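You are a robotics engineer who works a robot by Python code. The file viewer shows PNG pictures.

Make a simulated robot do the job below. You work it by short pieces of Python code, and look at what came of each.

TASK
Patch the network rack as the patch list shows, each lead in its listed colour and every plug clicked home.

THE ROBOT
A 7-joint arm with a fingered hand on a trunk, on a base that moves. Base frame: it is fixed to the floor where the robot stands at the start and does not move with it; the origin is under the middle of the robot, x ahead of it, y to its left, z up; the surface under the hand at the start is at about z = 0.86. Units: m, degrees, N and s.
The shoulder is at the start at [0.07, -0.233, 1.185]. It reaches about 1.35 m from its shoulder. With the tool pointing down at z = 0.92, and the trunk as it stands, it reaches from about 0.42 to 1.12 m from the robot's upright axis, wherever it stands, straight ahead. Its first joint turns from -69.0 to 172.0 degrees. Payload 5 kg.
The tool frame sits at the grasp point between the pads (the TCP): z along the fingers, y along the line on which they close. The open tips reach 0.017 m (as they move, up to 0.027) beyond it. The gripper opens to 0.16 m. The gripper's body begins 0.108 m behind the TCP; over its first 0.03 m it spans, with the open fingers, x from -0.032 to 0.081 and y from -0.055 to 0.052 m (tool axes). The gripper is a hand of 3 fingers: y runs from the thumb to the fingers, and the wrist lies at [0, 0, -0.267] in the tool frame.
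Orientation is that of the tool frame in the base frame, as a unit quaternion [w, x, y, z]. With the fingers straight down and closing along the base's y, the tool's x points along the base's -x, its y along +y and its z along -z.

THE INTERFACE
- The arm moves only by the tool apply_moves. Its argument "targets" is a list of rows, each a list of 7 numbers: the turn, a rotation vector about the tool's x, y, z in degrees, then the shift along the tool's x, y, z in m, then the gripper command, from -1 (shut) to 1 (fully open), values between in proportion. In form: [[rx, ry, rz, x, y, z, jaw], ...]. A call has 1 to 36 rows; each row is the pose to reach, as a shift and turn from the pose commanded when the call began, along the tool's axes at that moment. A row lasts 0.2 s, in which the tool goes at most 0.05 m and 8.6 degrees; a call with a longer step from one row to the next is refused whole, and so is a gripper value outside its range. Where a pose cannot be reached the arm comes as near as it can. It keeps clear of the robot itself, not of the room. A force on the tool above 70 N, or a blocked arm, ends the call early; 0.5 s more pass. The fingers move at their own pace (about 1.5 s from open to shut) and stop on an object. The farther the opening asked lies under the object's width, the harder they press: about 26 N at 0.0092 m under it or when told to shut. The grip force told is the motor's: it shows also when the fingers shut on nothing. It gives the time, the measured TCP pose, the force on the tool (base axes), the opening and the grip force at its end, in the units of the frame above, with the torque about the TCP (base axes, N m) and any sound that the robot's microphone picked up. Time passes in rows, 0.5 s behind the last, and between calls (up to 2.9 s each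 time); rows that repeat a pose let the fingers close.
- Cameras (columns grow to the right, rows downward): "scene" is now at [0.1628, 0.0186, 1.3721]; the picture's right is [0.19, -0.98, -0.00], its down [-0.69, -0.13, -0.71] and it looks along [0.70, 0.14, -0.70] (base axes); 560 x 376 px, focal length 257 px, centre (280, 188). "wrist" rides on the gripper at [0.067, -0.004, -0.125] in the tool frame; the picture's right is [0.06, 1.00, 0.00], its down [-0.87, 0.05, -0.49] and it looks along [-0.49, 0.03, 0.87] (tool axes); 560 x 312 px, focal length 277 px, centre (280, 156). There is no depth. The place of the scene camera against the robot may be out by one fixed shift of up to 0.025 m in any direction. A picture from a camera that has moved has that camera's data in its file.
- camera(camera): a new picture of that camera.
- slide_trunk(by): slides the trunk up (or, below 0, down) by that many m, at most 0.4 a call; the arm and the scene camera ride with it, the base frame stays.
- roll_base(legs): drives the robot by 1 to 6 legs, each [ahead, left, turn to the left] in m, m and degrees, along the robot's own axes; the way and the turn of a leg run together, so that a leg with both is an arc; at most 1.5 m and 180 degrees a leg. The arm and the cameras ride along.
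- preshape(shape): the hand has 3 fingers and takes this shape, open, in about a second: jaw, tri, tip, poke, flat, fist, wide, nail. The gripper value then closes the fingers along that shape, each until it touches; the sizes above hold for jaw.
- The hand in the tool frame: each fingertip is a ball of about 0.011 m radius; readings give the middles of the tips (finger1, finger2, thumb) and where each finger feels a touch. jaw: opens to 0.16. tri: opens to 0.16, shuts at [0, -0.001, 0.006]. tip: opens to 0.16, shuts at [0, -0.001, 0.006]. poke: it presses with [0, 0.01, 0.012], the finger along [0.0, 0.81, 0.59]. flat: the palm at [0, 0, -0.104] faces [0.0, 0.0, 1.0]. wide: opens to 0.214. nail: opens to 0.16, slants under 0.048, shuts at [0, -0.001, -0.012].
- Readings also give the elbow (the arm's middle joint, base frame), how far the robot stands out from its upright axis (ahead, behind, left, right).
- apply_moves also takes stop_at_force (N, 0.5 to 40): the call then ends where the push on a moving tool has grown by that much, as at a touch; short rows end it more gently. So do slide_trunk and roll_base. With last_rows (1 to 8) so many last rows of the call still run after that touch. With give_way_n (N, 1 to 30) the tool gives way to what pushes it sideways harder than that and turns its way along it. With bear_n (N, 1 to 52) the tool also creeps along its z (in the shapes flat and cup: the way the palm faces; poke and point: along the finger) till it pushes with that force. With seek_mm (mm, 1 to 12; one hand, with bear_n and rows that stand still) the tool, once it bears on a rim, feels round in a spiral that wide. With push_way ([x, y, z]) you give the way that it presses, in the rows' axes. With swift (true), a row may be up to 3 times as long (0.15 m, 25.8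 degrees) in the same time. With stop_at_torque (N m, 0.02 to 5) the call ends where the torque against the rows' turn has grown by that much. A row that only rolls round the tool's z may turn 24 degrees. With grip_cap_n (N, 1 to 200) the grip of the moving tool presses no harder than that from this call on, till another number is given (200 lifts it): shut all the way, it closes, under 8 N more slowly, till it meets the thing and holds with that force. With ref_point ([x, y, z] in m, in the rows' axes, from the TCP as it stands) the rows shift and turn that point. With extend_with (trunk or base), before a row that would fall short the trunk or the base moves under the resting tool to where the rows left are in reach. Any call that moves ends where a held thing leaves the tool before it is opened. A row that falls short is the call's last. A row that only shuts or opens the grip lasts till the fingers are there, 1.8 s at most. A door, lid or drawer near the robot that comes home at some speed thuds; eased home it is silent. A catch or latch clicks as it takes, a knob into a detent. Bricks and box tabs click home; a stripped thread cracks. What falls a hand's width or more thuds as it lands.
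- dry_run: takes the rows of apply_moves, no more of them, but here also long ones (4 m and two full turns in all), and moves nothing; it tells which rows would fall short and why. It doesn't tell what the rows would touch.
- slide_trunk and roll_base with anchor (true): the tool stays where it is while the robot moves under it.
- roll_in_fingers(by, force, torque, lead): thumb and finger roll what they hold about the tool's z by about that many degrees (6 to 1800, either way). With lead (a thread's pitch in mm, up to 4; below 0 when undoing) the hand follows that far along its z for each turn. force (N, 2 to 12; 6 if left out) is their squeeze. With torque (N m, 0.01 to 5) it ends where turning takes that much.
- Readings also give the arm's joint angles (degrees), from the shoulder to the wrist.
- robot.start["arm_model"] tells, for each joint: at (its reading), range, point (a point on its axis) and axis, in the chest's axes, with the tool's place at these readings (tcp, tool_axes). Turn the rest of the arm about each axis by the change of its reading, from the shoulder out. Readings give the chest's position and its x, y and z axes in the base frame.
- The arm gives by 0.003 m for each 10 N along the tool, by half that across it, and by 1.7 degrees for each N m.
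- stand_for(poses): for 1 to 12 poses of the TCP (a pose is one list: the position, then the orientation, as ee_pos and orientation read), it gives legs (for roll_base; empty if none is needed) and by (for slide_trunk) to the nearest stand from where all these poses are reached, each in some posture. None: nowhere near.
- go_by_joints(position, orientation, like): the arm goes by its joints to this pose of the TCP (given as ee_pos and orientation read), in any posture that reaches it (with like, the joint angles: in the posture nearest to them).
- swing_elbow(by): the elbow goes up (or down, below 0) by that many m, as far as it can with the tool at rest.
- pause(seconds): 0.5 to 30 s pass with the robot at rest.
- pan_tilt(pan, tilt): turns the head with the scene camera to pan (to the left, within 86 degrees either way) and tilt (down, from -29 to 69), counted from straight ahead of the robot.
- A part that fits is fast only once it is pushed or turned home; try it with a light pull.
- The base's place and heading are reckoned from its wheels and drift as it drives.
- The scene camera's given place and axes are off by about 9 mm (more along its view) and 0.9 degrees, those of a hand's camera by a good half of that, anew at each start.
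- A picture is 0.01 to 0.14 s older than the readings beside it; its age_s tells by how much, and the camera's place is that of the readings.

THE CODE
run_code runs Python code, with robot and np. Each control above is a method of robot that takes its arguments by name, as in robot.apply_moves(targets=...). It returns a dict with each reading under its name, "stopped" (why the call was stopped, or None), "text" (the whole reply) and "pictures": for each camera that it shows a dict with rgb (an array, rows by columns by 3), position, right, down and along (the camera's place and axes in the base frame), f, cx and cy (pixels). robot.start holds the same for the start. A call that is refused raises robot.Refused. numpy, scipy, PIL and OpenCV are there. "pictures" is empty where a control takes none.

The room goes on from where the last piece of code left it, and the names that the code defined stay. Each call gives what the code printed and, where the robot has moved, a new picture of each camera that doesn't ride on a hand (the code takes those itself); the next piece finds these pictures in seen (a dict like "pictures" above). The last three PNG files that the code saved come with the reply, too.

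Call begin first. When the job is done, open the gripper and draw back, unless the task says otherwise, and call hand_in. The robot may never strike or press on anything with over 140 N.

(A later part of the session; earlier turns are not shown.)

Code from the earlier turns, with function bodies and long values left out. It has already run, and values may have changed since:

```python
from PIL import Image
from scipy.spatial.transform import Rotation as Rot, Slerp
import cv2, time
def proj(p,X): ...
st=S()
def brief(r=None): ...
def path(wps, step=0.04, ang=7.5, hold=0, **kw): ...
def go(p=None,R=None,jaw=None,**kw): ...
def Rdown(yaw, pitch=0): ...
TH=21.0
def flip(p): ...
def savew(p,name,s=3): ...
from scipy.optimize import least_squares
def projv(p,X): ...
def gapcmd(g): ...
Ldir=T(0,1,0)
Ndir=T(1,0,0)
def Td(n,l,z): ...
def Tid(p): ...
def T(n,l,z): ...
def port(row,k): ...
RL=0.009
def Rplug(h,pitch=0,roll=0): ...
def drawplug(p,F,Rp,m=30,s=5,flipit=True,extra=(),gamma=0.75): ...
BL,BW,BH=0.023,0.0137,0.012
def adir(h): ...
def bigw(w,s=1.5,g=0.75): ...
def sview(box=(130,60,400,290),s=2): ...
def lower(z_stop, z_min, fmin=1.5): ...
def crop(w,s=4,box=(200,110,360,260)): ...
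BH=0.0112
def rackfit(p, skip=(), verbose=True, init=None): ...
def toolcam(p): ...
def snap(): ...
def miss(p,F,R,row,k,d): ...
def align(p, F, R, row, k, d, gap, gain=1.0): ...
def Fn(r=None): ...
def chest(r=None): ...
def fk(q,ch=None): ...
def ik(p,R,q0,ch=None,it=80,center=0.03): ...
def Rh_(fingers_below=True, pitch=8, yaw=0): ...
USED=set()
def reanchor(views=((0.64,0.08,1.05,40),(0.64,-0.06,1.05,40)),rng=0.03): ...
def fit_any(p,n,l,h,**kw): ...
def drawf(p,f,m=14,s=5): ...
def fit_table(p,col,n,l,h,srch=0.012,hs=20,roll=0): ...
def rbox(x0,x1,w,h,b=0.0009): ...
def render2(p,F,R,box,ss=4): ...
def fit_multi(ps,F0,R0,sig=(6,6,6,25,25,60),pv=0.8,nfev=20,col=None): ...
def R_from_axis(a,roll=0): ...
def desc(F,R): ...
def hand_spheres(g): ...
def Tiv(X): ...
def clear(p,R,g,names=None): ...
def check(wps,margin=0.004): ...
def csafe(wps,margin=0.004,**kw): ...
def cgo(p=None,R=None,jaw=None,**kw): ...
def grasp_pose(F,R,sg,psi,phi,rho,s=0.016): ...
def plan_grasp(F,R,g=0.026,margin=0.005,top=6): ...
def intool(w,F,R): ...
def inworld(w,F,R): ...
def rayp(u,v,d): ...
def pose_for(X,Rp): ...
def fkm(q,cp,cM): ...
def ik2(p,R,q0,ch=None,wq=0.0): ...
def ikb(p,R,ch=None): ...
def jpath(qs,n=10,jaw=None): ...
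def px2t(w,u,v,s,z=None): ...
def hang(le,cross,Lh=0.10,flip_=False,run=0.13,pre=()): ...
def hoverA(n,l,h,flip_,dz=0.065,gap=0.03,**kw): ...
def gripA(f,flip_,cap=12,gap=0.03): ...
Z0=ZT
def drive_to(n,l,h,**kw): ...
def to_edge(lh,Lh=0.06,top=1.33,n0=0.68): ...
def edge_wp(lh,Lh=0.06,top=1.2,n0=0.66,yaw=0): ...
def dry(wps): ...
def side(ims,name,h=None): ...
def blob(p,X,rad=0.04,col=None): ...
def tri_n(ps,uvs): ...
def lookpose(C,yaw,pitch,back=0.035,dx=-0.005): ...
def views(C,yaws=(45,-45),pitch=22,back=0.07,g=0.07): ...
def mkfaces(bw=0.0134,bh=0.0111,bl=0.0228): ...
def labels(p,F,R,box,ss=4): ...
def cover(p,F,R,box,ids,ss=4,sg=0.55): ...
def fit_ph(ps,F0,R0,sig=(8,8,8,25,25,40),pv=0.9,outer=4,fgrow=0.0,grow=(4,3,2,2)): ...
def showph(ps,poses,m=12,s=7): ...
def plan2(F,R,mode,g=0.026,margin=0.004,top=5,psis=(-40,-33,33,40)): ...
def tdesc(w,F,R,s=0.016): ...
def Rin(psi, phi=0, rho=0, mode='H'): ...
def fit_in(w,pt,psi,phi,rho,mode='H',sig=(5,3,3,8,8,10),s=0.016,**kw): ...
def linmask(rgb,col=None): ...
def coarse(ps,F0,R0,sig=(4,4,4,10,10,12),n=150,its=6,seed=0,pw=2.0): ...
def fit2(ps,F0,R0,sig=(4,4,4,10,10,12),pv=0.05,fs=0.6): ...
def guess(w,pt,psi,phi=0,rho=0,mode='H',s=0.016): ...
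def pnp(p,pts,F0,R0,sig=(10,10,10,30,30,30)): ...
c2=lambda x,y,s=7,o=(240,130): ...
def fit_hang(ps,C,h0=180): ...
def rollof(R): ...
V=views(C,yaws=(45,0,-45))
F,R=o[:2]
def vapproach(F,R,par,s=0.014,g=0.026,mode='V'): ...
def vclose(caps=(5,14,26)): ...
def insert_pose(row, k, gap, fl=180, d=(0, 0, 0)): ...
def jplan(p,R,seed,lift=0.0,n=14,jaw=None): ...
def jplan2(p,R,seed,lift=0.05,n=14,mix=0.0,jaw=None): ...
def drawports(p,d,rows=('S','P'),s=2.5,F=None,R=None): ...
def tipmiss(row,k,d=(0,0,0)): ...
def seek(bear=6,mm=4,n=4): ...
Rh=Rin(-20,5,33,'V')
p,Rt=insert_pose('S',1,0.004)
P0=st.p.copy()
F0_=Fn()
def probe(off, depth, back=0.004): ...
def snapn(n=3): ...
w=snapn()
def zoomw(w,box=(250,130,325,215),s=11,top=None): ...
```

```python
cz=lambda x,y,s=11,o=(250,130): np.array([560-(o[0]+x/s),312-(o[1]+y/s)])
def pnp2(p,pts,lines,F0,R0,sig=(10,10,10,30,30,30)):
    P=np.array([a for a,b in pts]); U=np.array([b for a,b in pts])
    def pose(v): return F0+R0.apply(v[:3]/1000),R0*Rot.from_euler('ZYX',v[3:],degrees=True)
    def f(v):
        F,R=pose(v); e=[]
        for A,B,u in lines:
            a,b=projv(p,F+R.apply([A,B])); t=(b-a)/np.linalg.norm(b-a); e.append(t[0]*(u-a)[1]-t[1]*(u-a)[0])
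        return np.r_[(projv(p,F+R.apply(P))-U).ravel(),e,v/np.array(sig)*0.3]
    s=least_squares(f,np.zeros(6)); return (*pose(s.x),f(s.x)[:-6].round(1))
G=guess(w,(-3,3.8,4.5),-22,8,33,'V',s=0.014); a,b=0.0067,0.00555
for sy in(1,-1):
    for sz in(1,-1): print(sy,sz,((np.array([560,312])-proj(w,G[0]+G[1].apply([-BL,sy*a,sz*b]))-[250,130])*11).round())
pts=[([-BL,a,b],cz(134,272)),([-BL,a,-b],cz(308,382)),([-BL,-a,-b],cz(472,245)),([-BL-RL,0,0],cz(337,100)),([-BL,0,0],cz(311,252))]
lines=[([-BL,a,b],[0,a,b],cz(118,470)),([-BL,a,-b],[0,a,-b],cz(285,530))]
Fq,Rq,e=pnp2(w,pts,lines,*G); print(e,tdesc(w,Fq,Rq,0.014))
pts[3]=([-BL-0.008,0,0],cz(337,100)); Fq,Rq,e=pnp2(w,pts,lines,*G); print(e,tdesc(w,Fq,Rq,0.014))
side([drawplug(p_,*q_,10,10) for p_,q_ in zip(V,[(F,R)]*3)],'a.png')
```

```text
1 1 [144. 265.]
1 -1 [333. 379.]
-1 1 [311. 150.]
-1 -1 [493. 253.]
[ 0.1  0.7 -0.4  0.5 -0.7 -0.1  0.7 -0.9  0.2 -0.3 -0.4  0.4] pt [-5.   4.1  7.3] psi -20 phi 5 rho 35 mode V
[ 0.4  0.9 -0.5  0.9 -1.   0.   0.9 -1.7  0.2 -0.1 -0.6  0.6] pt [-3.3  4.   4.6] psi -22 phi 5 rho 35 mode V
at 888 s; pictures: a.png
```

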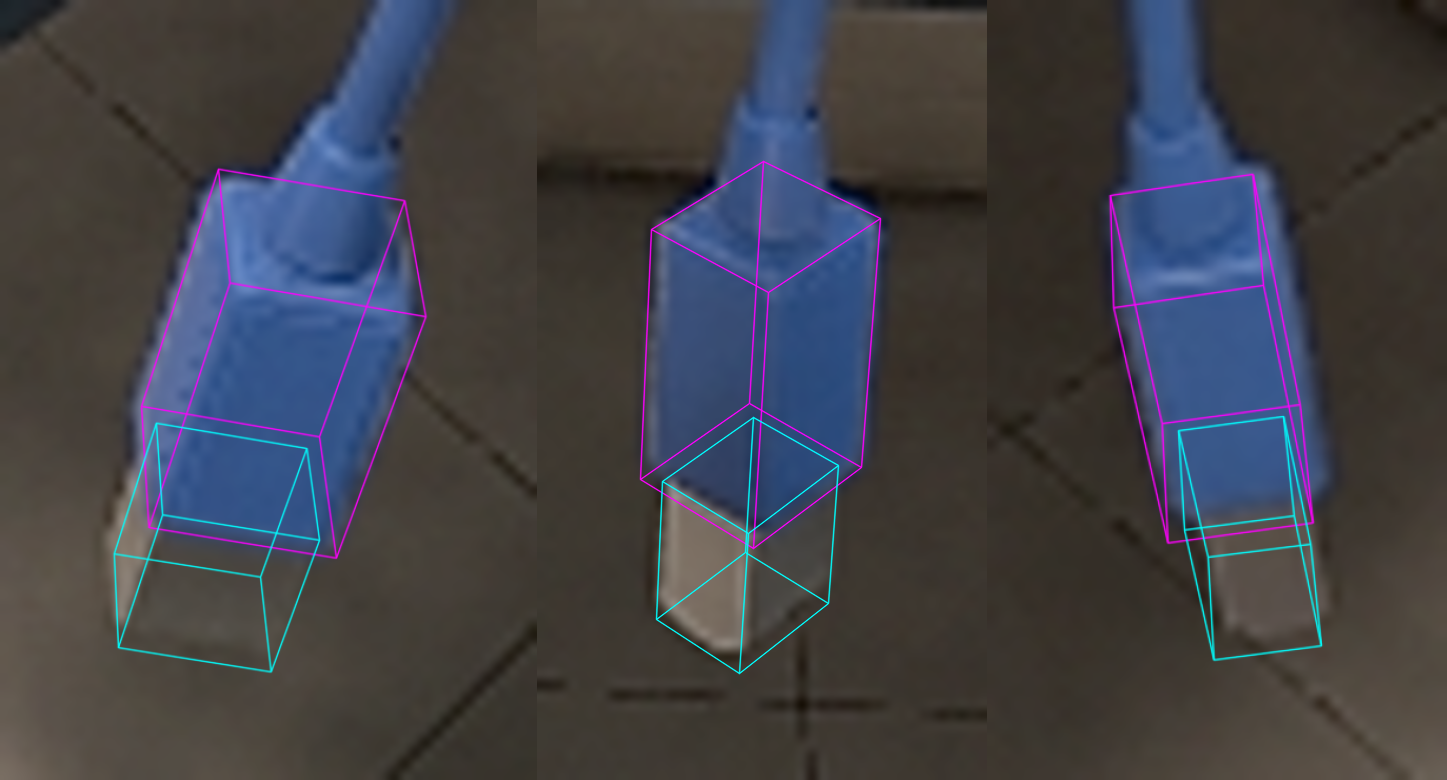

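```python
Rh=Rin(-21,5,35,'V'); Fh=np.array([-3.8,4.0,5.3])/1000+Rh.apply([0.014,0,0])
p,Rt=insert_pose('S',1,0.02); go(p,Rt,step=0.008,hold=3,stop_at_force=4); w=snap(); d,O_=rackfit(w); e,ang=miss(w,Fh,Rh,'S',1,d); print('miss',(e*1000).round(1),ang.round(1))
go(st.p+Td(e[0]-0.004,e[1],e[2]),step=0.005,hold=4); w=snap(); d2,O_=rackfit(w,init=d); e,ang=miss(w,Fh,Rh,'S',1,d+d2); print('miss',(e*1000).round(1))
P0=st.p.copy(); F0_=Tid(robot.pause(seconds=1.5)['mean force']); print(F0_)
for dep in(-2,-1,-0.5,0,0.5):
    f,m=probe((0,0),dep); print(dep,f.round(1),m)
    if f[0]<-2: break
```

```text
rack shift mm [ 0.   -0.33  1.23] n 1 S2  rms 0.00
miss [18.8  1.2  1.1] [  -0.4   -0.1 -179.6]
rack shift mm [0.07 0.28 0.13] n 2 S2 S3  rms 0.04
miss [ 4.4 -0.8  1.6]
[-0.3256 -0.069  -0.1   ]
-2 [-0.  -0.   0.2] [-1.9  0.4 -0.9]
-1 [ 0.3  0.  -0. ] [-0.5 -1.2  0.9]
-0.5 [ 0.9  0.1 -0.2] [-0.2 -0.2  0.9]
0 [ 0.4  0.2 -0.3] [-0.4  0.4 -0.8]
0.5 [ 0.2  0.1 -0. ] [ 0.4 -0.6  0.2]
at 902 s; pictures: scene
```

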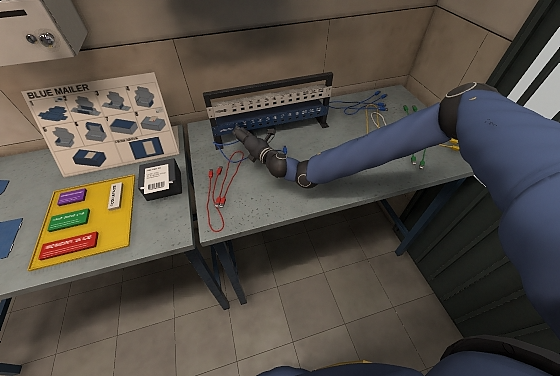

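```python
go(P0+Ndir*0.0045,step=0.003,hold=2)
for i in range(12):
    r=go(st.p+Ndir*0.0006,hold=3); f=Fn()-F0_; print(round(0.5+0.6*(i+1),1),tipmiss('S',1),f.round(1),r.get('sound'))
    if np.linalg.norm(f)>2.0: break
w2=snap(); side([zoomw(w2,(220,130,340,250),6,200)],'a.png')
```

```text
1.1 [ 0.9 -1.1  0.4] [-0.2  0.   0.6] None
1.7 [ 0.9 -1.1  0.5] [-0.4  0.1 -0.1] None
2.3 [ 0.9 -1.1  0.5] [-0.5 -0.1  0.2] None
2.9 [ 3.  -0.4  1.5] [-0.8 -0.1  1.6] None
3.5 [ 3.5 -0.3  1.4] [-2.5 -0.4  2.4] None
at 907 s; pictures: scene, a.png
```

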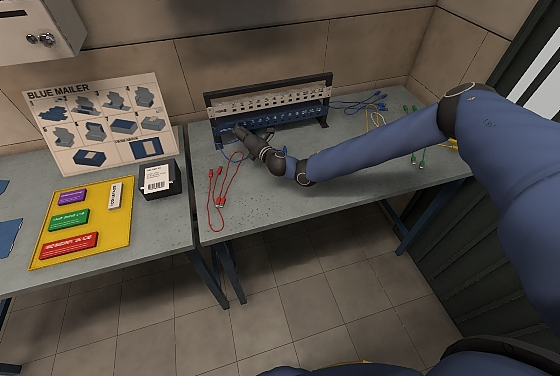

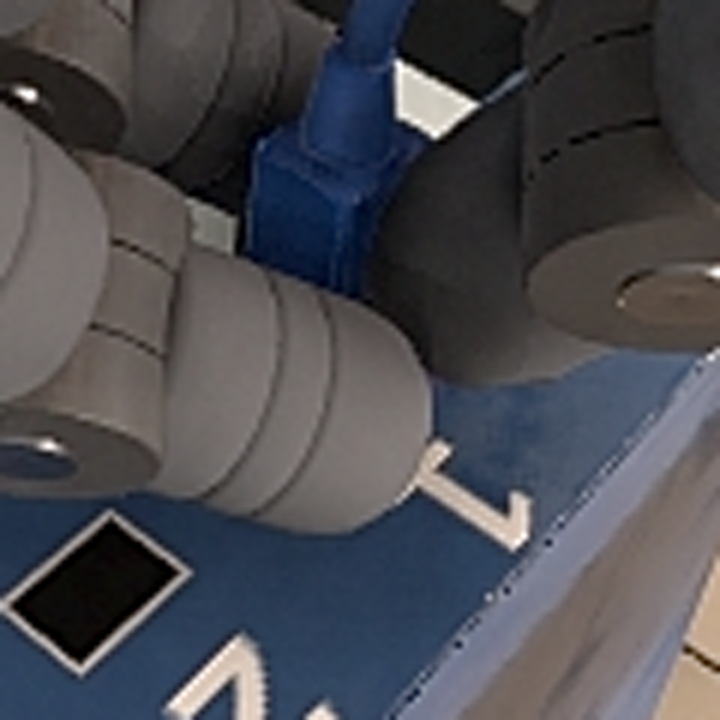

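```python
def feed(row,k,maxd=14,fmax=8,stepmm=0.7,gain=0.35,n=25):
    for i in range(n):
        f=Fn()-F0_; side_=np.clip(np.where(abs(f[1:])>0.5,f[1:],0)*gain,-1,1)/1000
        adv=stepmm/1000*(1 if np.linalg.norm(f[1:])<3 else 0.2)
        r=go(st.p+Td(adv,*side_),hold=3); f=Fn()-F0_; m=tipmiss(row,k); print(i,m,f.round(1),r['finger_gap'],r.get('sound') or '',[l for l in r['text'].split('\n') if 'sound' in l or 'click' in l])
        if f[0]<-fmax or m[0]>maxd: break
feed('S',1,maxd=9,fmax=7)
w2=snap(); side([zoomw(w2,(220,130,340,250),6,200)],'a.png')
```

```text
0 [ 3.6 -0.3  1.5] [-3.  -0.1  1.6] 0.0012  []
1 [4.6 0.1 0.7] [-3.8  0.4 -0.3] 0.0012  []
2 [5.  0.2 0.6] [-4.7  0.7  0.3] 0.0012  []
3 [ 5.4 -0.6  0.7] [-5.  -0.5  0.8] 0.0012  []
4 [6.3 0.1 1.1] [-5.3 -0.3 -0.4] 0.0012  []
5 [ 6.2 -0.   1.1] [-4.6 -0.3 -1. ] 0.0012  []
6 [6.3 1.3 0.3] [-4.7  0.8  0.2] 0.0012  []
7 [6.7 1.3 0.2] [-6.3  0.4  0.6] 0.0012  []
8 [6.8 1.2 0.1] [-5.6  0.2  0.8] 0.0012  []
9 [7.4 0.2 2.1] [-7.6  0.3 -0.7] 0.0012  []
at 916 s; pictures: scene, a.png
```

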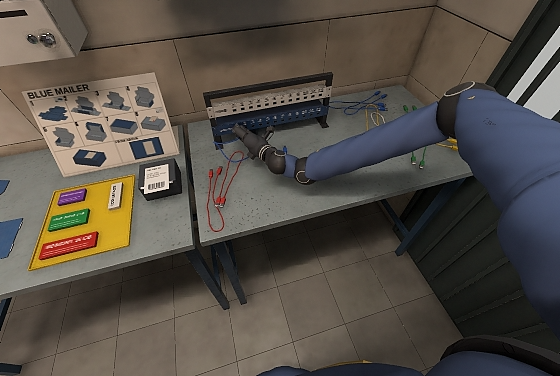

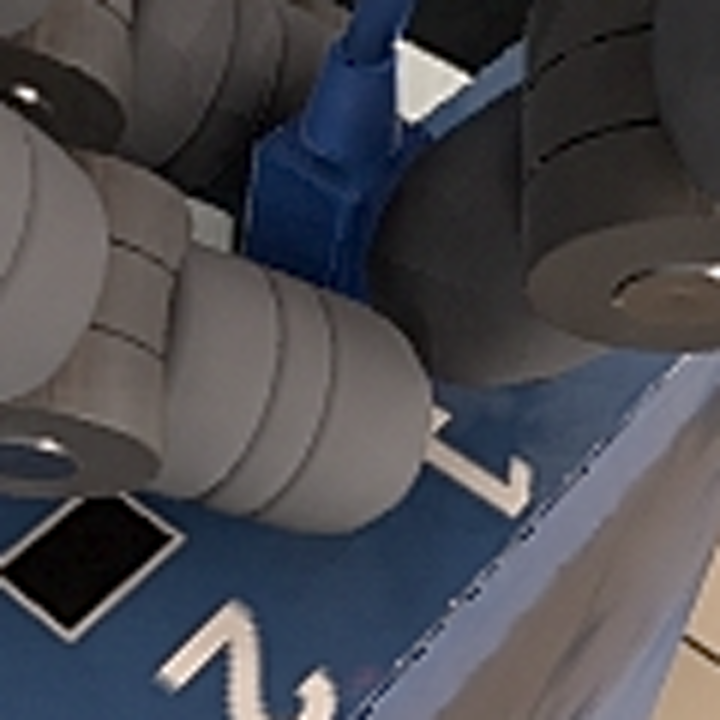

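```python
for i in range(12):
    f=Fn()-F0_; side_=np.clip(np.where(abs(f[1:])>0.8,f[1:],0)*0.25,-1,1)/1000
    r=go(st.p+Td(0.0008,*side_),hold=3); f=Fn()-F0_; print(i,tipmiss('S',1),f.round(1),(np.array(r['touch'])*1000).round().tolist(),[l for l in r['text'].split('\n') if 'sound' in l or 'click' in l or 'heard' in l])
    if f[0]<-14: break
w2=snap(); side([zoomw(w2,(220,130,340,250),6,200)],'a.png'); print(r.keys())
```

```text
0 [ 7.6 -0.3  1.9] [-8.1  1.7 -0.4] [[10.0, 2.0, 11.0], [-12.0, 6.0, 5.0], [-4.0, -4.0, 3.0]] []
1 [ 8.1 -0.1  1.6] [-9.7  0.9  1.3] [[13.0, 2.0, 14.0], [-12.0, 6.0, 5.0], [-4.0, -4.0, 4.0]] []
2 [8.1 0.  1.7] [-11.7   0.9  -0.9] [[15.0, 2.0, 14.0], [-12.0, 6.0, 5.0], [-4.0, -4.0, 4.0]] []
3 [ 8.4 -0.   1.6] [-15.4  -1.1   0.6] [[16.0, 2.0, 14.0], [-12.0, 6.0, 6.0], [-4.0, -4.0, 3.0]] []
dict_keys(['stopped', 'text', 'clock', 'ee_pos', 'orientation', 'force', 'mean force', 'moment', 'finger_gap', 'gripper_force', 'shape', 'fingertips', 'touch', 'joint angles', 'elbow', "joints allow a turn about the tool's z of", 'trunk travel left (down, up)', 'robot x, y, heading', 'stands out', 'chest position', 'chest axes', 'head pan, tilt', 'stops so far', 'pictures'])
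at 920 s; pictures: scene, a.png
```

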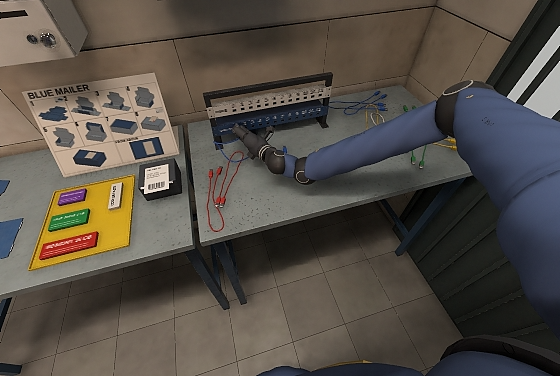

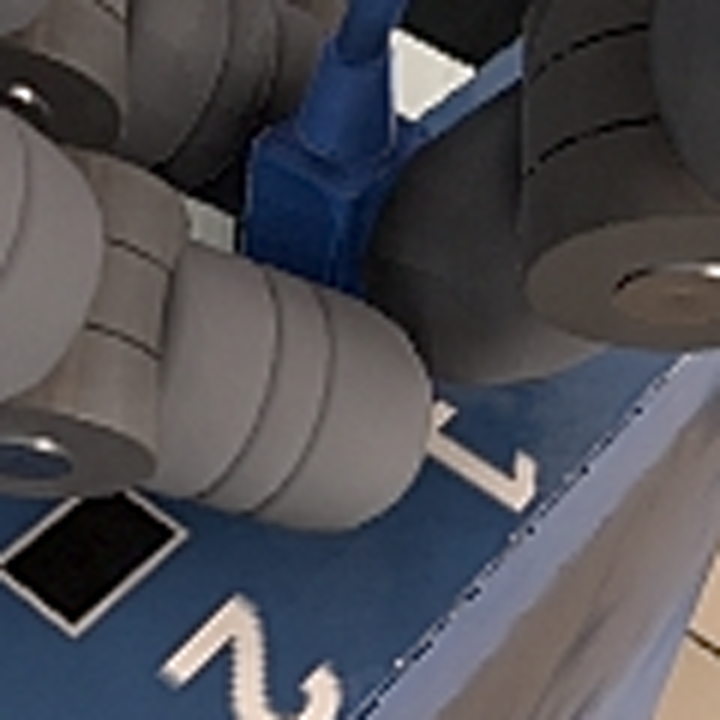

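```python
go(st.p-Ndir*0.003,hold=2); print(Fn()-F0_, clear(st.pm,st.Rm,0.02,['table']),clear(st.pm,st.Rm,0.02))
r=go(jaw=gapcmd(0.02),hold=6); print(Fn()-F0_,r['fingertips']); w=snapn()
Fs=port('S',1)-Ndir*0.0055
o=fit_ph([w],Fs,Rplug(0,0,180),sig=(3,1,1,3,3,3),pv=0.7,outer=3,grow=(2,2,2)); print(o[2],o[3].round(1),Tid(o[0]-port('S',1))*1000,desc(*o[:2])); print(tdesc(w,*o[4][0],0.014)); rackfit(w,skip={('S',1)})
side([zoomw(w,(220,130,340,250),6,200),drawplug(w,*o[4][0],22,8)],'a.png')
```

```text
[-9.4741 -0.813   0.93  ] (0.013965573096061069, 'table') (-0.002749357726531396, 'switch')
[-2.3687 -1.1978  0.37  ] [[0.0153, 0.0219, 0.0064], [-0.0148, 0.0211, 0.006], [0.0002, -0.022, 0.0052]]
2086.80637321755 [-3.5  3.8 -3.2  9.3 -6.  11.6  0.  -1.2] [-9.2539 -5.682   4.4109] centre [0.7615 0.1686 0.9312] head -9 pitch 6 roll -168 h-axis [ 0.13  0.18 -0.97]
pt [-0.1  2.6  3.7] psi -32 phi 5 rho 45 mode V
rack shift mm [ 0.98 -0.35  0.47] n 2 P1 S3  rms 0.25
at 924 s; pictures: scene, a.png
```

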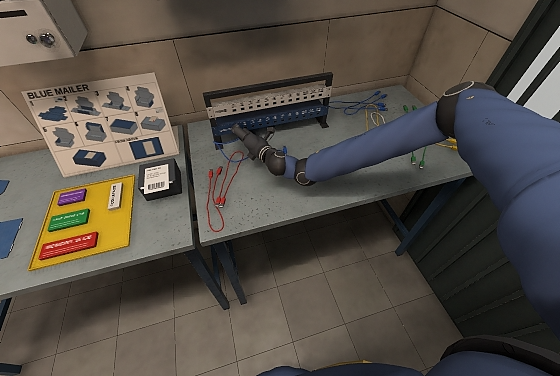

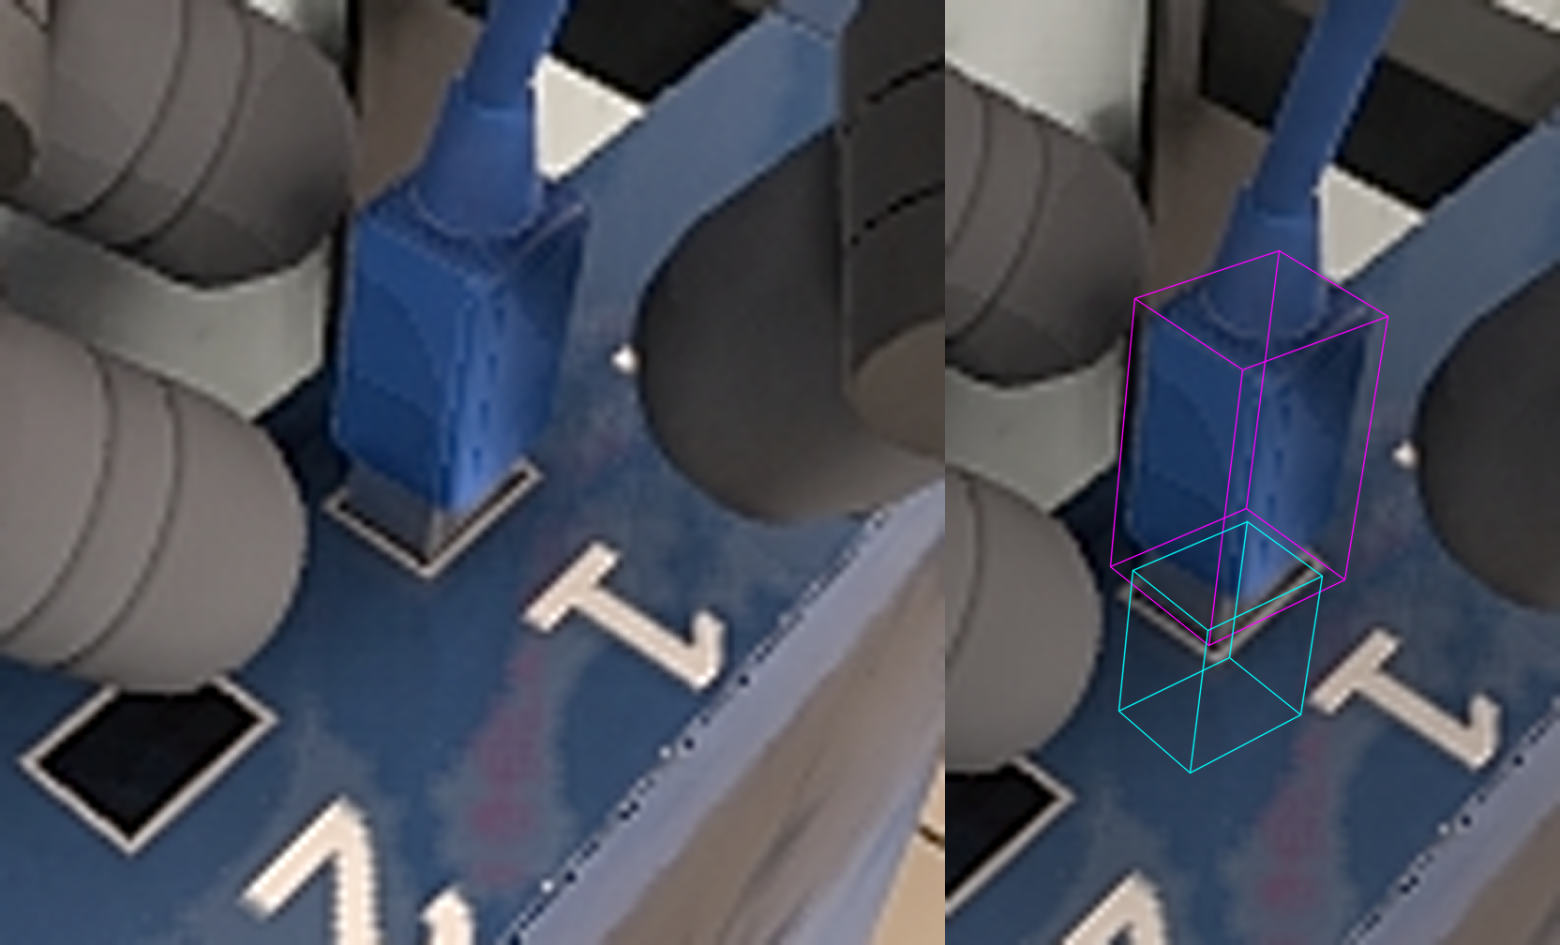

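```python
def sounds(r): return [l for l in r['text'].split('\n') if l.split(':')[0] not in ('clock','ee_pos','orientation','force','mean force','moment','finger_gap','gripper_force','shape','fingertips','touch','joint angles','elbow',"joints allow a turn about the tool's z of",'trunk travel left (down, up)','robot x, y, heading','stands out','chest position','chest axes','head pan, tilt','stops so far')]
go(st.p-Ndir*0.010,hold=3); print(tipmiss('S',1)); r=go(jaw=-1,hold=5,grip_cap_n=20); print(r['finger_gap'],r['gripper_force'],(np.array(r['fingertips'])[:,1]*1000).round(1),r.get('touch'),Fn()-F0_); wa=snap()
for i in range(22):
    f=Fn()-F0_; side_=np.clip(np.where(abs(f[1:])>1.0,f[1:],0)*0.25,-1,1)/1000
    r=go(st.p+Td(0.001,*side_),hold=2); f=Fn()-F0_; print(i,tipmiss('S',1),f.round(1),[None if t is None else (np.array(t)*1000).round().tolist() for t in r.get('touch',[])],sounds(r))
    if f[0]<-20 or sounds(r): break
w2=snap(); side([zoomw(x,(220,130,340,250),6,200) for x in(wa,w2)],'a.png')
```

```text
[2.3 1.1 2.8]
0.0022 12.1 [ 4.2 16.3 -9.9] [None, [-0.0106, 0.0079, 0.0049], [-0.0033, -0.0014, 0.005]] [ 0.7412 -0.5271  0.12  ]
0 [2.4 1.1 3. ] [ 1.  -0.4  0.9] [None, [-11.0, 10.0, 6.0], [-1.0, -2.0, 5.0]] []
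1 [2.6 1.2 3.3] [-0.4 -0.5  0.3] [None, [-11.0, 9.0, 5.0], [-2.0, -2.0, 5.0]] []
2 [3.1 1.4 2.1] [-2.6  0.2  0.5] [None, [-12.0, 11.0, 5.0], [-2.0, -2.0, 4.0]] []
3 [3.3 1.5 2.1] [-5.5  0.1  0.3] [None, [-11.0, 10.0, 5.0], [-2.0, -2.0, 5.0]] []
4 [3.7 1.4 2.7] [-6.1  0.5  0.6] [None, [-11.0, 9.0, 5.0], [-3.0, -2.0, 5.0]] []
5 [3.9 1.4 2.2] [-7.3  0.7  1.6] [None, [-11.0, 9.0, 5.0], [-3.0, -2.0, 4.0]] []
6 [5.2 1.1 3. ] [-9.1  0.6  1.3] [None, [-11.0, 9.0, 5.0], [-2.0, -2.0, 5.0]] []
7 [5.6 1.4 3. ] [-9.8  0.3  1.2] [None, [-11.0, 9.0, 4.0], [-2.0, -2.0, 5.0]] []
8 [5.5 2.2 1.9] [-11.6   1.3   0.5] [None, [-11.0, 9.0, 4.0], [-2.0, -2.0, 4.0]] []
9 [6.1 2.5 1.9] [-13.9   0.8   1.1] [None, [-10.0, 8.0, 5.0], [-3.0, -3.0, 6.0]] []
10 [6.1 1.7 3.4] [-13.9   0.1   1.3] [None, [-12.0, 9.0, 4.0], [-3.0, -2.0, 5.0]] []
11 [7.9 1.8 2.8] [-11.4   0.2   1. ] [None, [-11.0, 9.0, 4.0], [-3.0, -2.0, 6.0]] ['heard: snap']
at 937 s; pictures: scene, a.png
```

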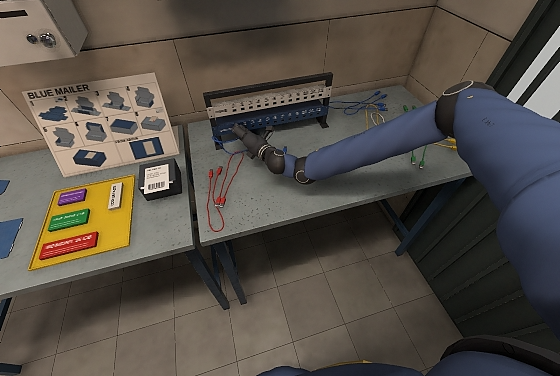

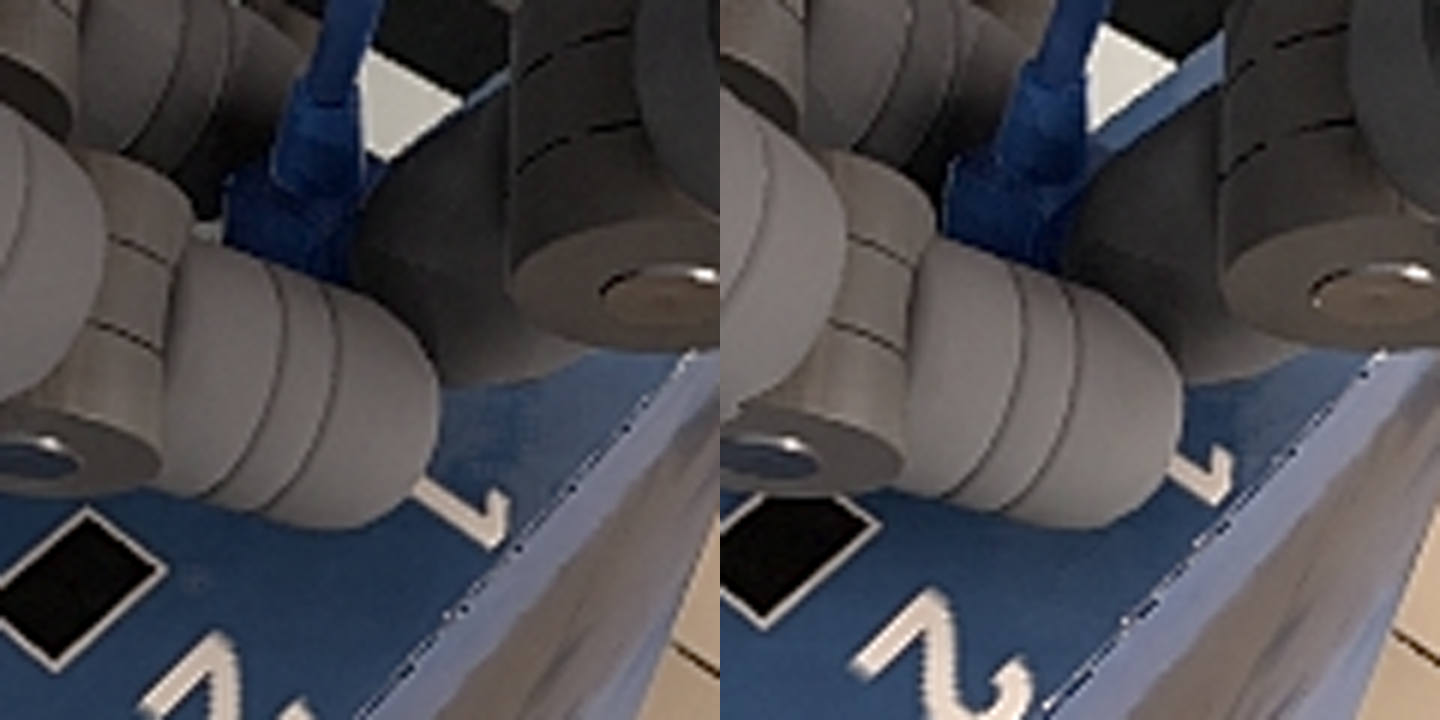

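```python
for i in range(3):
    r=go(st.p+Ndir*0.001,hold=2); f=Fn()-F0_; print(tipmiss('S',1),f.round(1),sounds(r))
    if f[0]<-16: break
for i in range(12):
    r=go(st.p-Ndir*0.0015,hold=2); f=Fn()-F0_; print('pull',tipmiss('S',1),f.round(1),sounds(r))
    if f[0]>3: break
go(st.p+Ndir*0.002,jaw=gapcmd(0.022),hold=6); go(st.p-Ndir*0.008,hold=3); w=snapn()
side([zoomw(w,(220,130,340,270),6,200),bigw(w)],'a.png',600)
```

```text
[8.1 1.6 2.9] [-12.8  -0.3   0.7] []
[8.1 1.6 2.9] [-13.1  -0.9   1.1] []
[8.3 1.5 2.9] [-15.   -0.1   0.8] []
pull [8.2 1.6 3.1] [-13.4  -0.4  -0.6] []
pull [8.  1.2 3.1] [-9.6 -0.7  0.6] []
pull [9.  1.  2.5] [-6.3 -0.3 -0.1] []
pull [8.7 1.1 2.7] [-3.9 -0.5 -0.3] []
pull [9.  0.2 3.3] [-0.8  0.4 -1.1] []
pull [8.7 0.3 3.5] [ 0.8 -1.1 -1.5] []
pull [8.1 0.9 4.4] [ 5.7 -0.9 -1.4] []
at 947 s; pictures: scene, a.png
```

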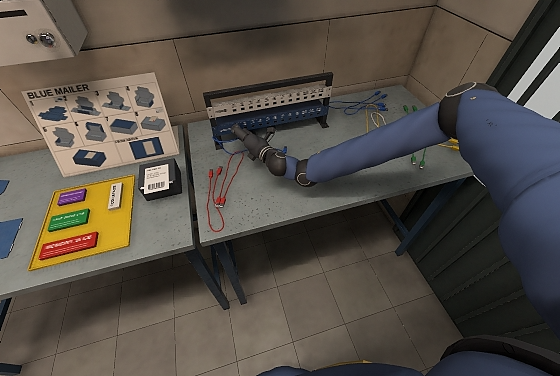

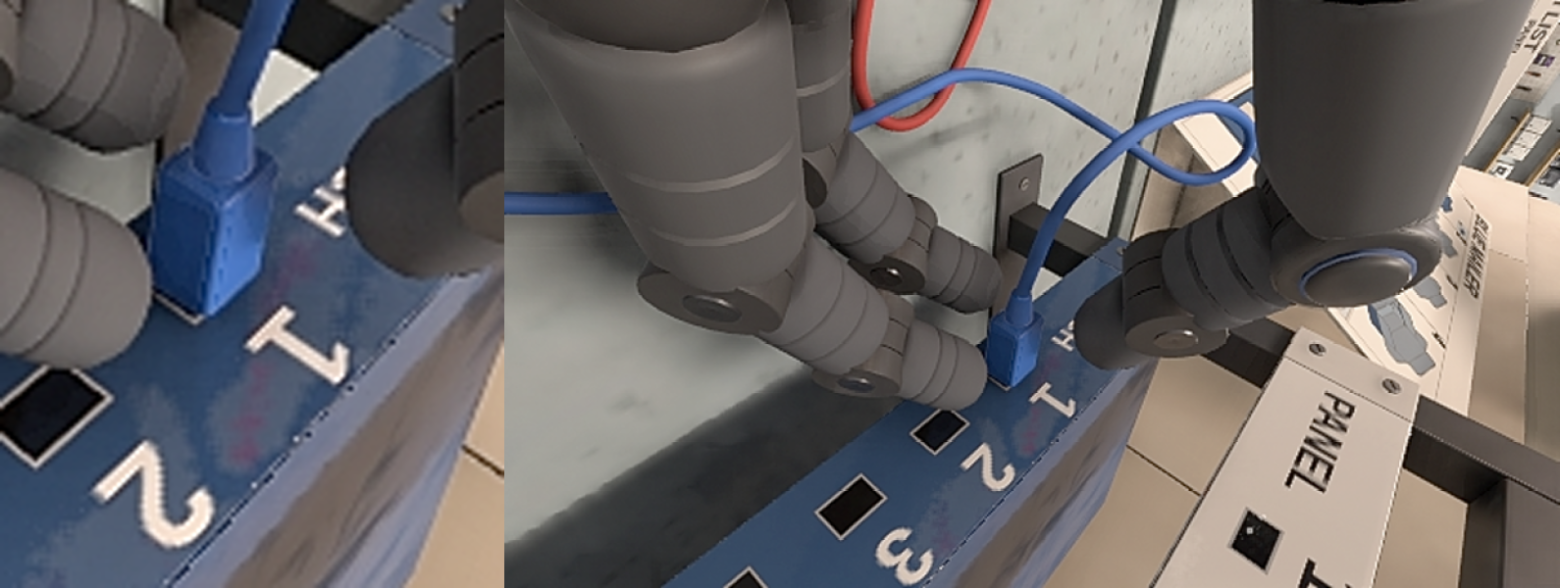

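```python
USED.add(('S',1)); DONE={('S',1):'blue'}
go(jaw=gapcmd(0.03),hold=2)
go(st.p-st.R.apply([0,0,0.03])-Ldir*0.015,step=0.01); w=snap(); a=bigw(w)
go(st.p-st.R.apply([0,0,0.04])-Ldir*0.03+[0,0,0.01],step=0.015); go(st.p+[0,0,0.08]-Ndir*0.03,hold=2); w=snap()
side([a,bigw(w)],'a.png'); Image.fromarray(sview((170,50,420,230),5)).save('b.png'); brief()
```

```text
t 952.1 p [0.5486, 0.297, 1.0358] F [0.6, 0.0, -0.2] M [0.01, 0.0, -0.04] gap 0.0302 gf 0.1 J [76.3, 52.3, -119.7, 114.0, 43.6, -37.6, -148.1] stop None ['mean force: [-0.05, -0.23, 0.35]', "joints allow a turn about the tool's z of: [330.0, -30.0]", 'stops so far: 1']
at 952 s; pictures: scene, a.png, b.png
```

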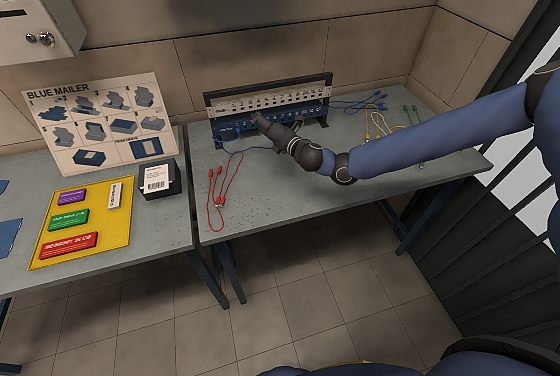

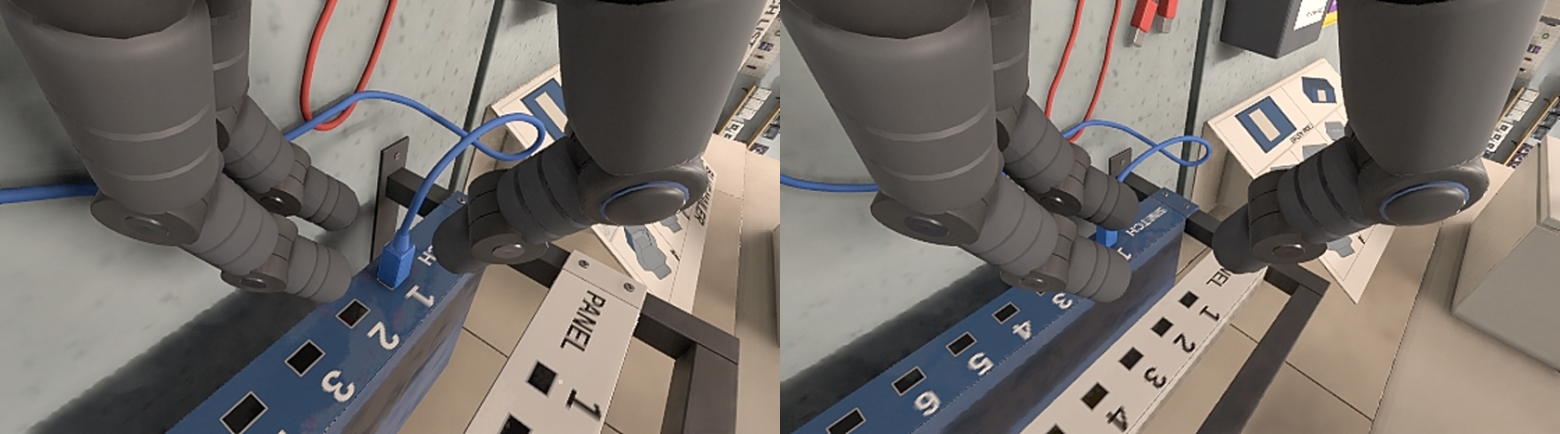

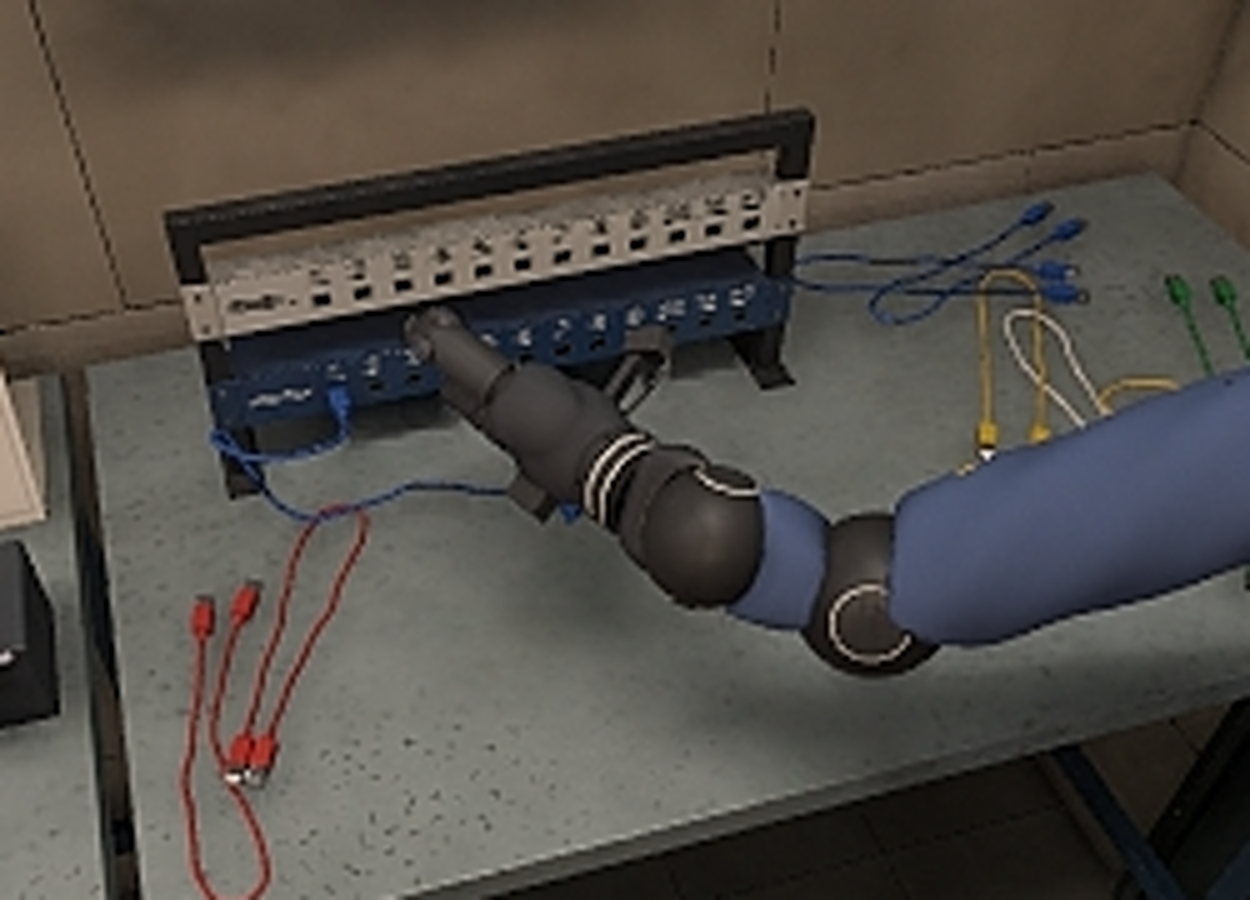

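```python
COL='red'
QU=[96,45,-125,100,-62,15,75]
def goj(p,R,seed=None,lift=0.04,jaw=None,mix=0.0,step=0.04,margin=0.004):
    wp=jplan2(p,R,seed if seed is not None else st.r['joint angles'],lift=lift,jaw=jaw,mix=mix); t=dry(wp)
    if not t.startswith('every'): raise RuntimeError(t)
    return csafe(wp,step=step,margin=margin,hold=3)
goj(T(0.60,0.26,1.02),Rdown(TH),QU,jaw=gapcmd(0.07)); w=snap(); brief(); savew(w,'a.png',2.5)
```

```text
t 962.8 p [0.4462, 0.4251, 1.019] F [0.3, -0.1, 0.1] M [0.01, -0.02, -0.02] gap 0.0695 gf 0.0 J [102.0, 17.5, -113.5, 88.9, -70.3, 11.4, 72.3] stop None ['mean force: [-0.01, -0.03, -0.03]', "joints allow a turn about the tool's z of: [100.0, -260.0]", 'stops so far: 1']
at 963 s; pictures: scene, a.png
```

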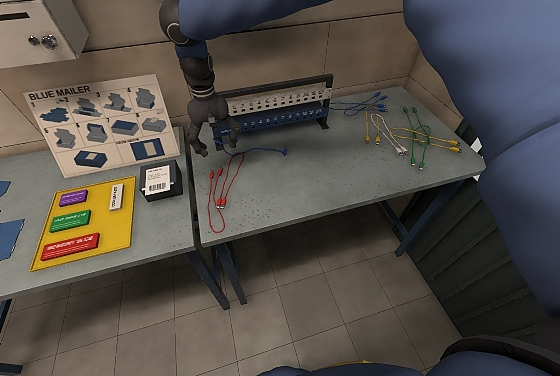

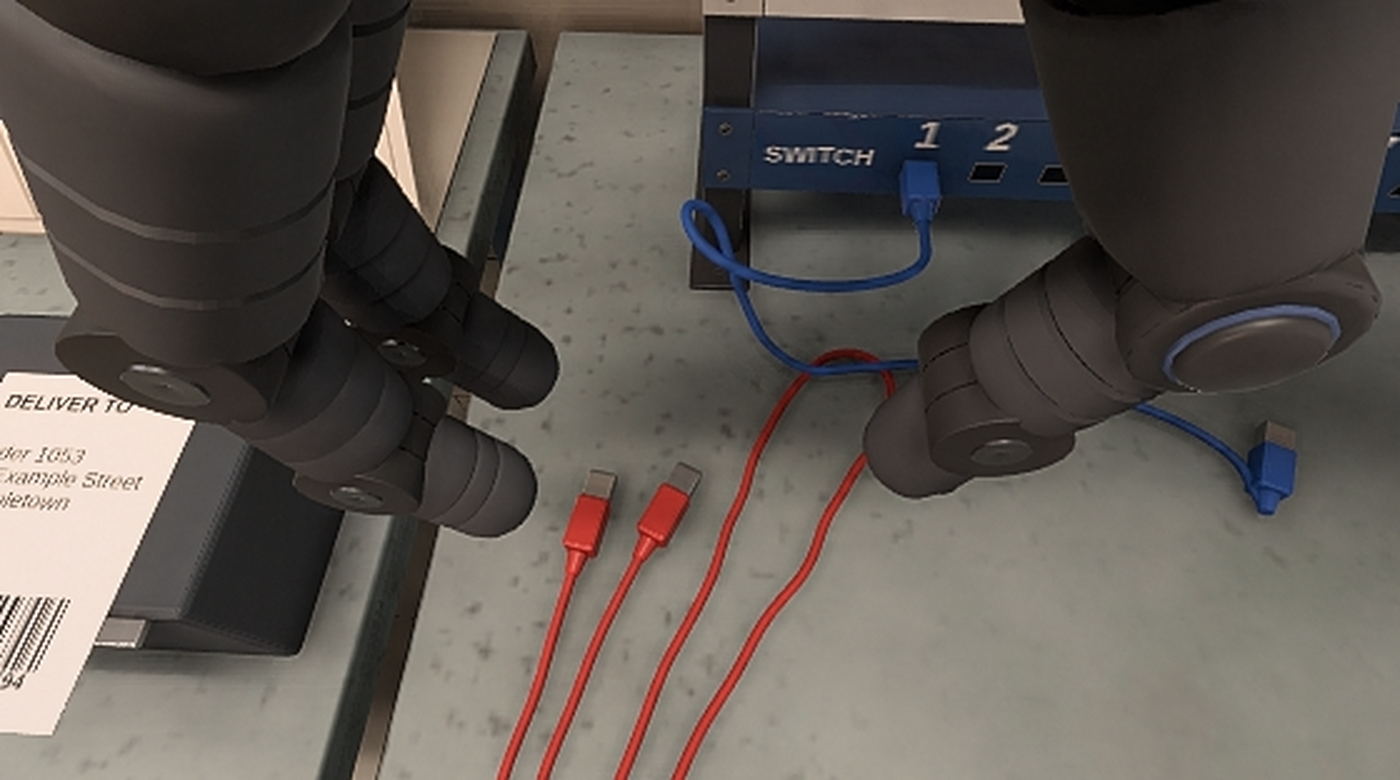

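```python
a=px2t(w,672,495,2.5); b=px2t(w,650,545,2.5); h=np.degrees(np.arctan2(*(a-b)[[1,0]])); print(a,h); a2=px2t(w,594,500,2.5); b2=px2t(w,582,550,2.5); h2=np.degrees(np.arctan2(*(a2-b2)[[1,0]]))
w,f=hoverA(a[0],a[1],h,False,dz=0.06,gap=0.03,srch=0.006); f2=fit_any(w,a2[0],a2[1],h2,srch=0.006)
def fit_flat(w,f,pv=0.05):
    zc=Z0+(BH if f[4]==0 else BW)/2; o=fit_ph([w],T(f[0],f[1],zc),Rplug(f[2],0,f[4]),sig=(2,2,0.3,4,1,2) if f[4]==0 else (2,0.3,2,1,4,2),pv=pv,outer=2,grow=(2,2)); return o
o=fit_flat(w,f); print(o[2],desc(*o[:2]))
side([drawplug(w,*o[:2],45,5),bigw(w)],'a.png',520)
```

```text
[0.645  0.2746 0.8656] -18.6103653374563
flat (0.6459, 0.2742, -25.0, 945.8, 0) side (0.6448, 0.2743, -26.0, 856.1, 90)
flat (0.6405, 0.3091, -9.8, 1068.7, 0) side (0.6398, 0.3091, -9.6, 1022.6, 90)
453.6241380769178 centre [0.6352 0.2793 0.8655] head -25 pitch 1 roll 0 h-axis [-0.02  0.01  1.  ]
at 964 s; pictures: scene, a.png
```

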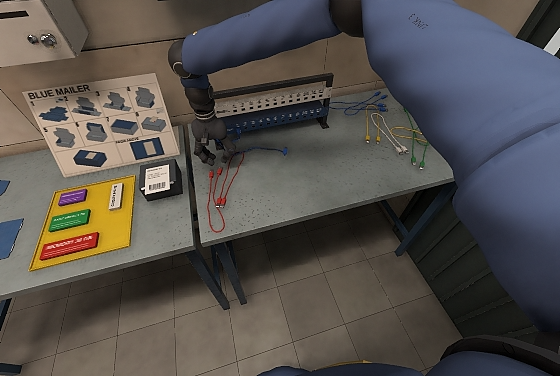

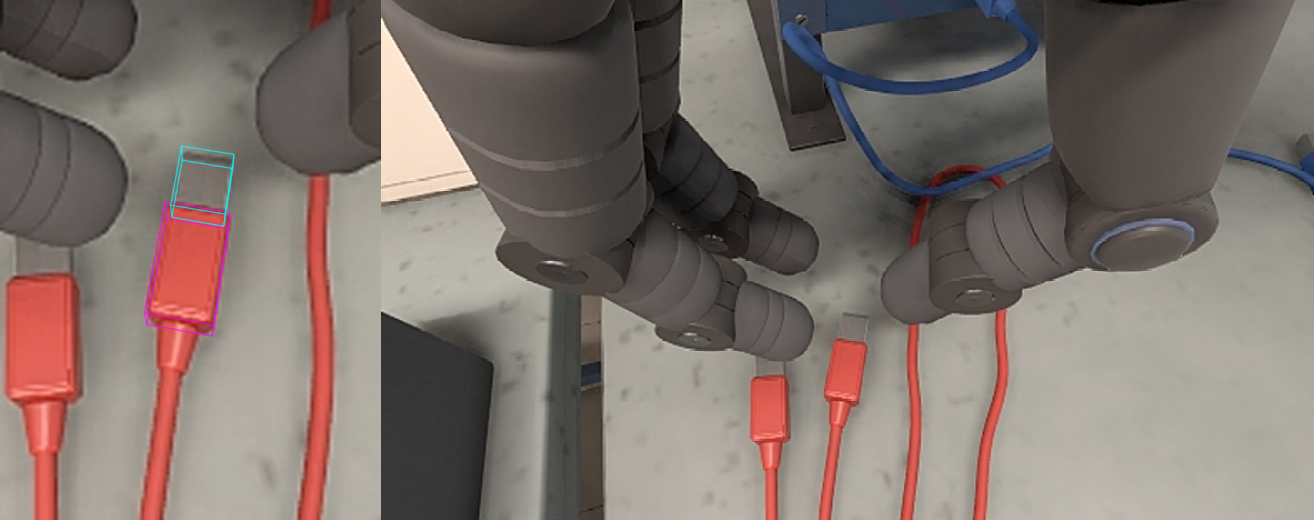

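```python
def pickA(f,s=0.018,gap=0.018,flip_=False,caps=(6,20),lat=0.0):
    yaw=f[2]+180 if flip_ else f[2]; R=Rdown(TH+yaw); tgt=lambda g: T(g[0],g[1],0)-adir(g[2])*s+adir(g[2]+90)*lat
    cgo(tgt(f)+[0,0,Z0+0.036],R,jaw=gapcmd(gap),hold=3); w=snap(); g=fit_table(w,COL,*f[:3],srch=0.003,hs=0,roll=f[4])
    dlt=tgt(g)-w['tcp']; dlt[2]=0; print('corr',(Tid(dlt)*1000).round(1),g)
    if np.linalg.norm(dlt)<0.007: go(st.p+dlt)
    st.p=st.p+[0,0,w['tcp'][2]-st.p[2]]
    ok=lower(Z0+0.023,Z0+0.013); w1=snap(); z=w1['tcp'][2]; g=fit_table(w1,COL,*g[:3],srch=0.003,hs=0,roll=f[4]); e=w1['R'].inv().apply(tgt(g)+[0,0,z]-w1['tcp'])
    print('down z %.4f'%z,'off',(e*1000).round(1),Fn().round(1),[t is not None for t in (st.r.get('touch') or [])])
    if z>Z0+0.022: raise RuntimeError('stands on something')
    if abs(e[0])>0.0012: go(st.p+st.R.apply([e[0],0,0]))
    for c in caps: r=go(jaw=-1,hold=4,grip_cap_n=c); print(c,r['finger_gap'],r['gripper_force'],(np.array(r['fingertips'])[:,1]*1000).round(1),[None if t is None else (np.array(t)*1000).round().tolist() for t in r.get('touch') or []])
    z=st.pm[2]; w2=snap(); r=go(st.p+[0,0,0.015],step=0.005,hold=2); w=snap()
    zt=z-(Z0+(BH if f[4]==0 else BW)/2)
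    o=fit2([w],*guess(w,(0,0,zt*1000),-90 if flip_ else 90,0,0,'H' if f[4]==0 else 'V',s=s),sig=(2,2,1,6,3,4) if f[4]==0 else (2,1,2,3,6,4)); print(round(o[2]),tdesc(w,*o[:2],s))
    side([zoomw(x,(220,120,350,250),4,230) for x in(w1,w2)]+[drawplug(w,*o[:2],20,6)],'a.png',520)
    return w,intool(w,*o[:2])
w,(Fh,Rh)=pickA(f,s=0.018,gap=0.017)
```

```text
corr [-2.8  0.8  0. ] (0.6462, 0.2752, -24.1, 1032.8, 0)
STOPPED: stopped in row 4: the force on the tool changed by as much as was asked; the commanded pose now lies on the row's line, as far along as the tool got
Traceback (most recent call last):
  File "code136", line 17, in <module>
    w,(Fh,Rh)=pickA(f,s=0.018,gap=0.017)
              ~~~~~^^^^^^^^^^^^^^^^^^^^^
  File "code136", line 8, in pickA
    print('down z %.4f'%z,'off',(e*1000).round(1),Fn().round(1),[t is not None for t in (st.r.get('touch') or [])])
                                                  ~~^^
  File "code54", line 15, in Fn
    def Fn(r=None): return Tid((r or st.r)['mean force'])
                               ~~~~~~~~~~~^^^^^^^^^^^^^^
KeyError: 'mean force'
at 967 s; pictures: scene
```

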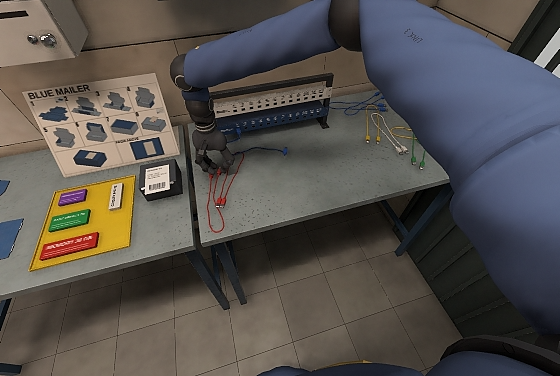

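```python
def Fn(r=None):
    r=r or st.r; return Tid(r.get('mean force',r['force']))
w=snap(); brief(); print(w['tcp'][2],st.r['fingertips']); side([zoomw(w,(190,110,380,270),5,230)],'a.png')
```

```text
t 967.2 p [0.4623, 0.4551, 0.8898] F [-0.4, 0.6, 1.7] M [0.02, -0.02, 0.01] gap 0.0166 gf 0.0 J [91.6, 13.2, -113.7, 77.9, -67.4, 6.0, 92.0] stop stopped in row 4: the force on the tool changed by as much as was asked; the commanded pose now lies on the row's line, as far along as the tool got ['touch: [[0.0212, 0.0163, 0.018], -, -]', "joints allow a turn about the tool's z of: [80.0, -280.0]", 'stops so far: 1', "stopped in row 4: the force on the tool changed by as much as was asked; the commanded pose now lies on the row's line, as far along as the tool got"]
0.8901174141649935 [[0.015, 0.0183, 0.0052], [-0.0144, 0.0193, 0.0065], [0.0004, -0.0195, 0.0051]]
at 967 s; pictures: a.png
```

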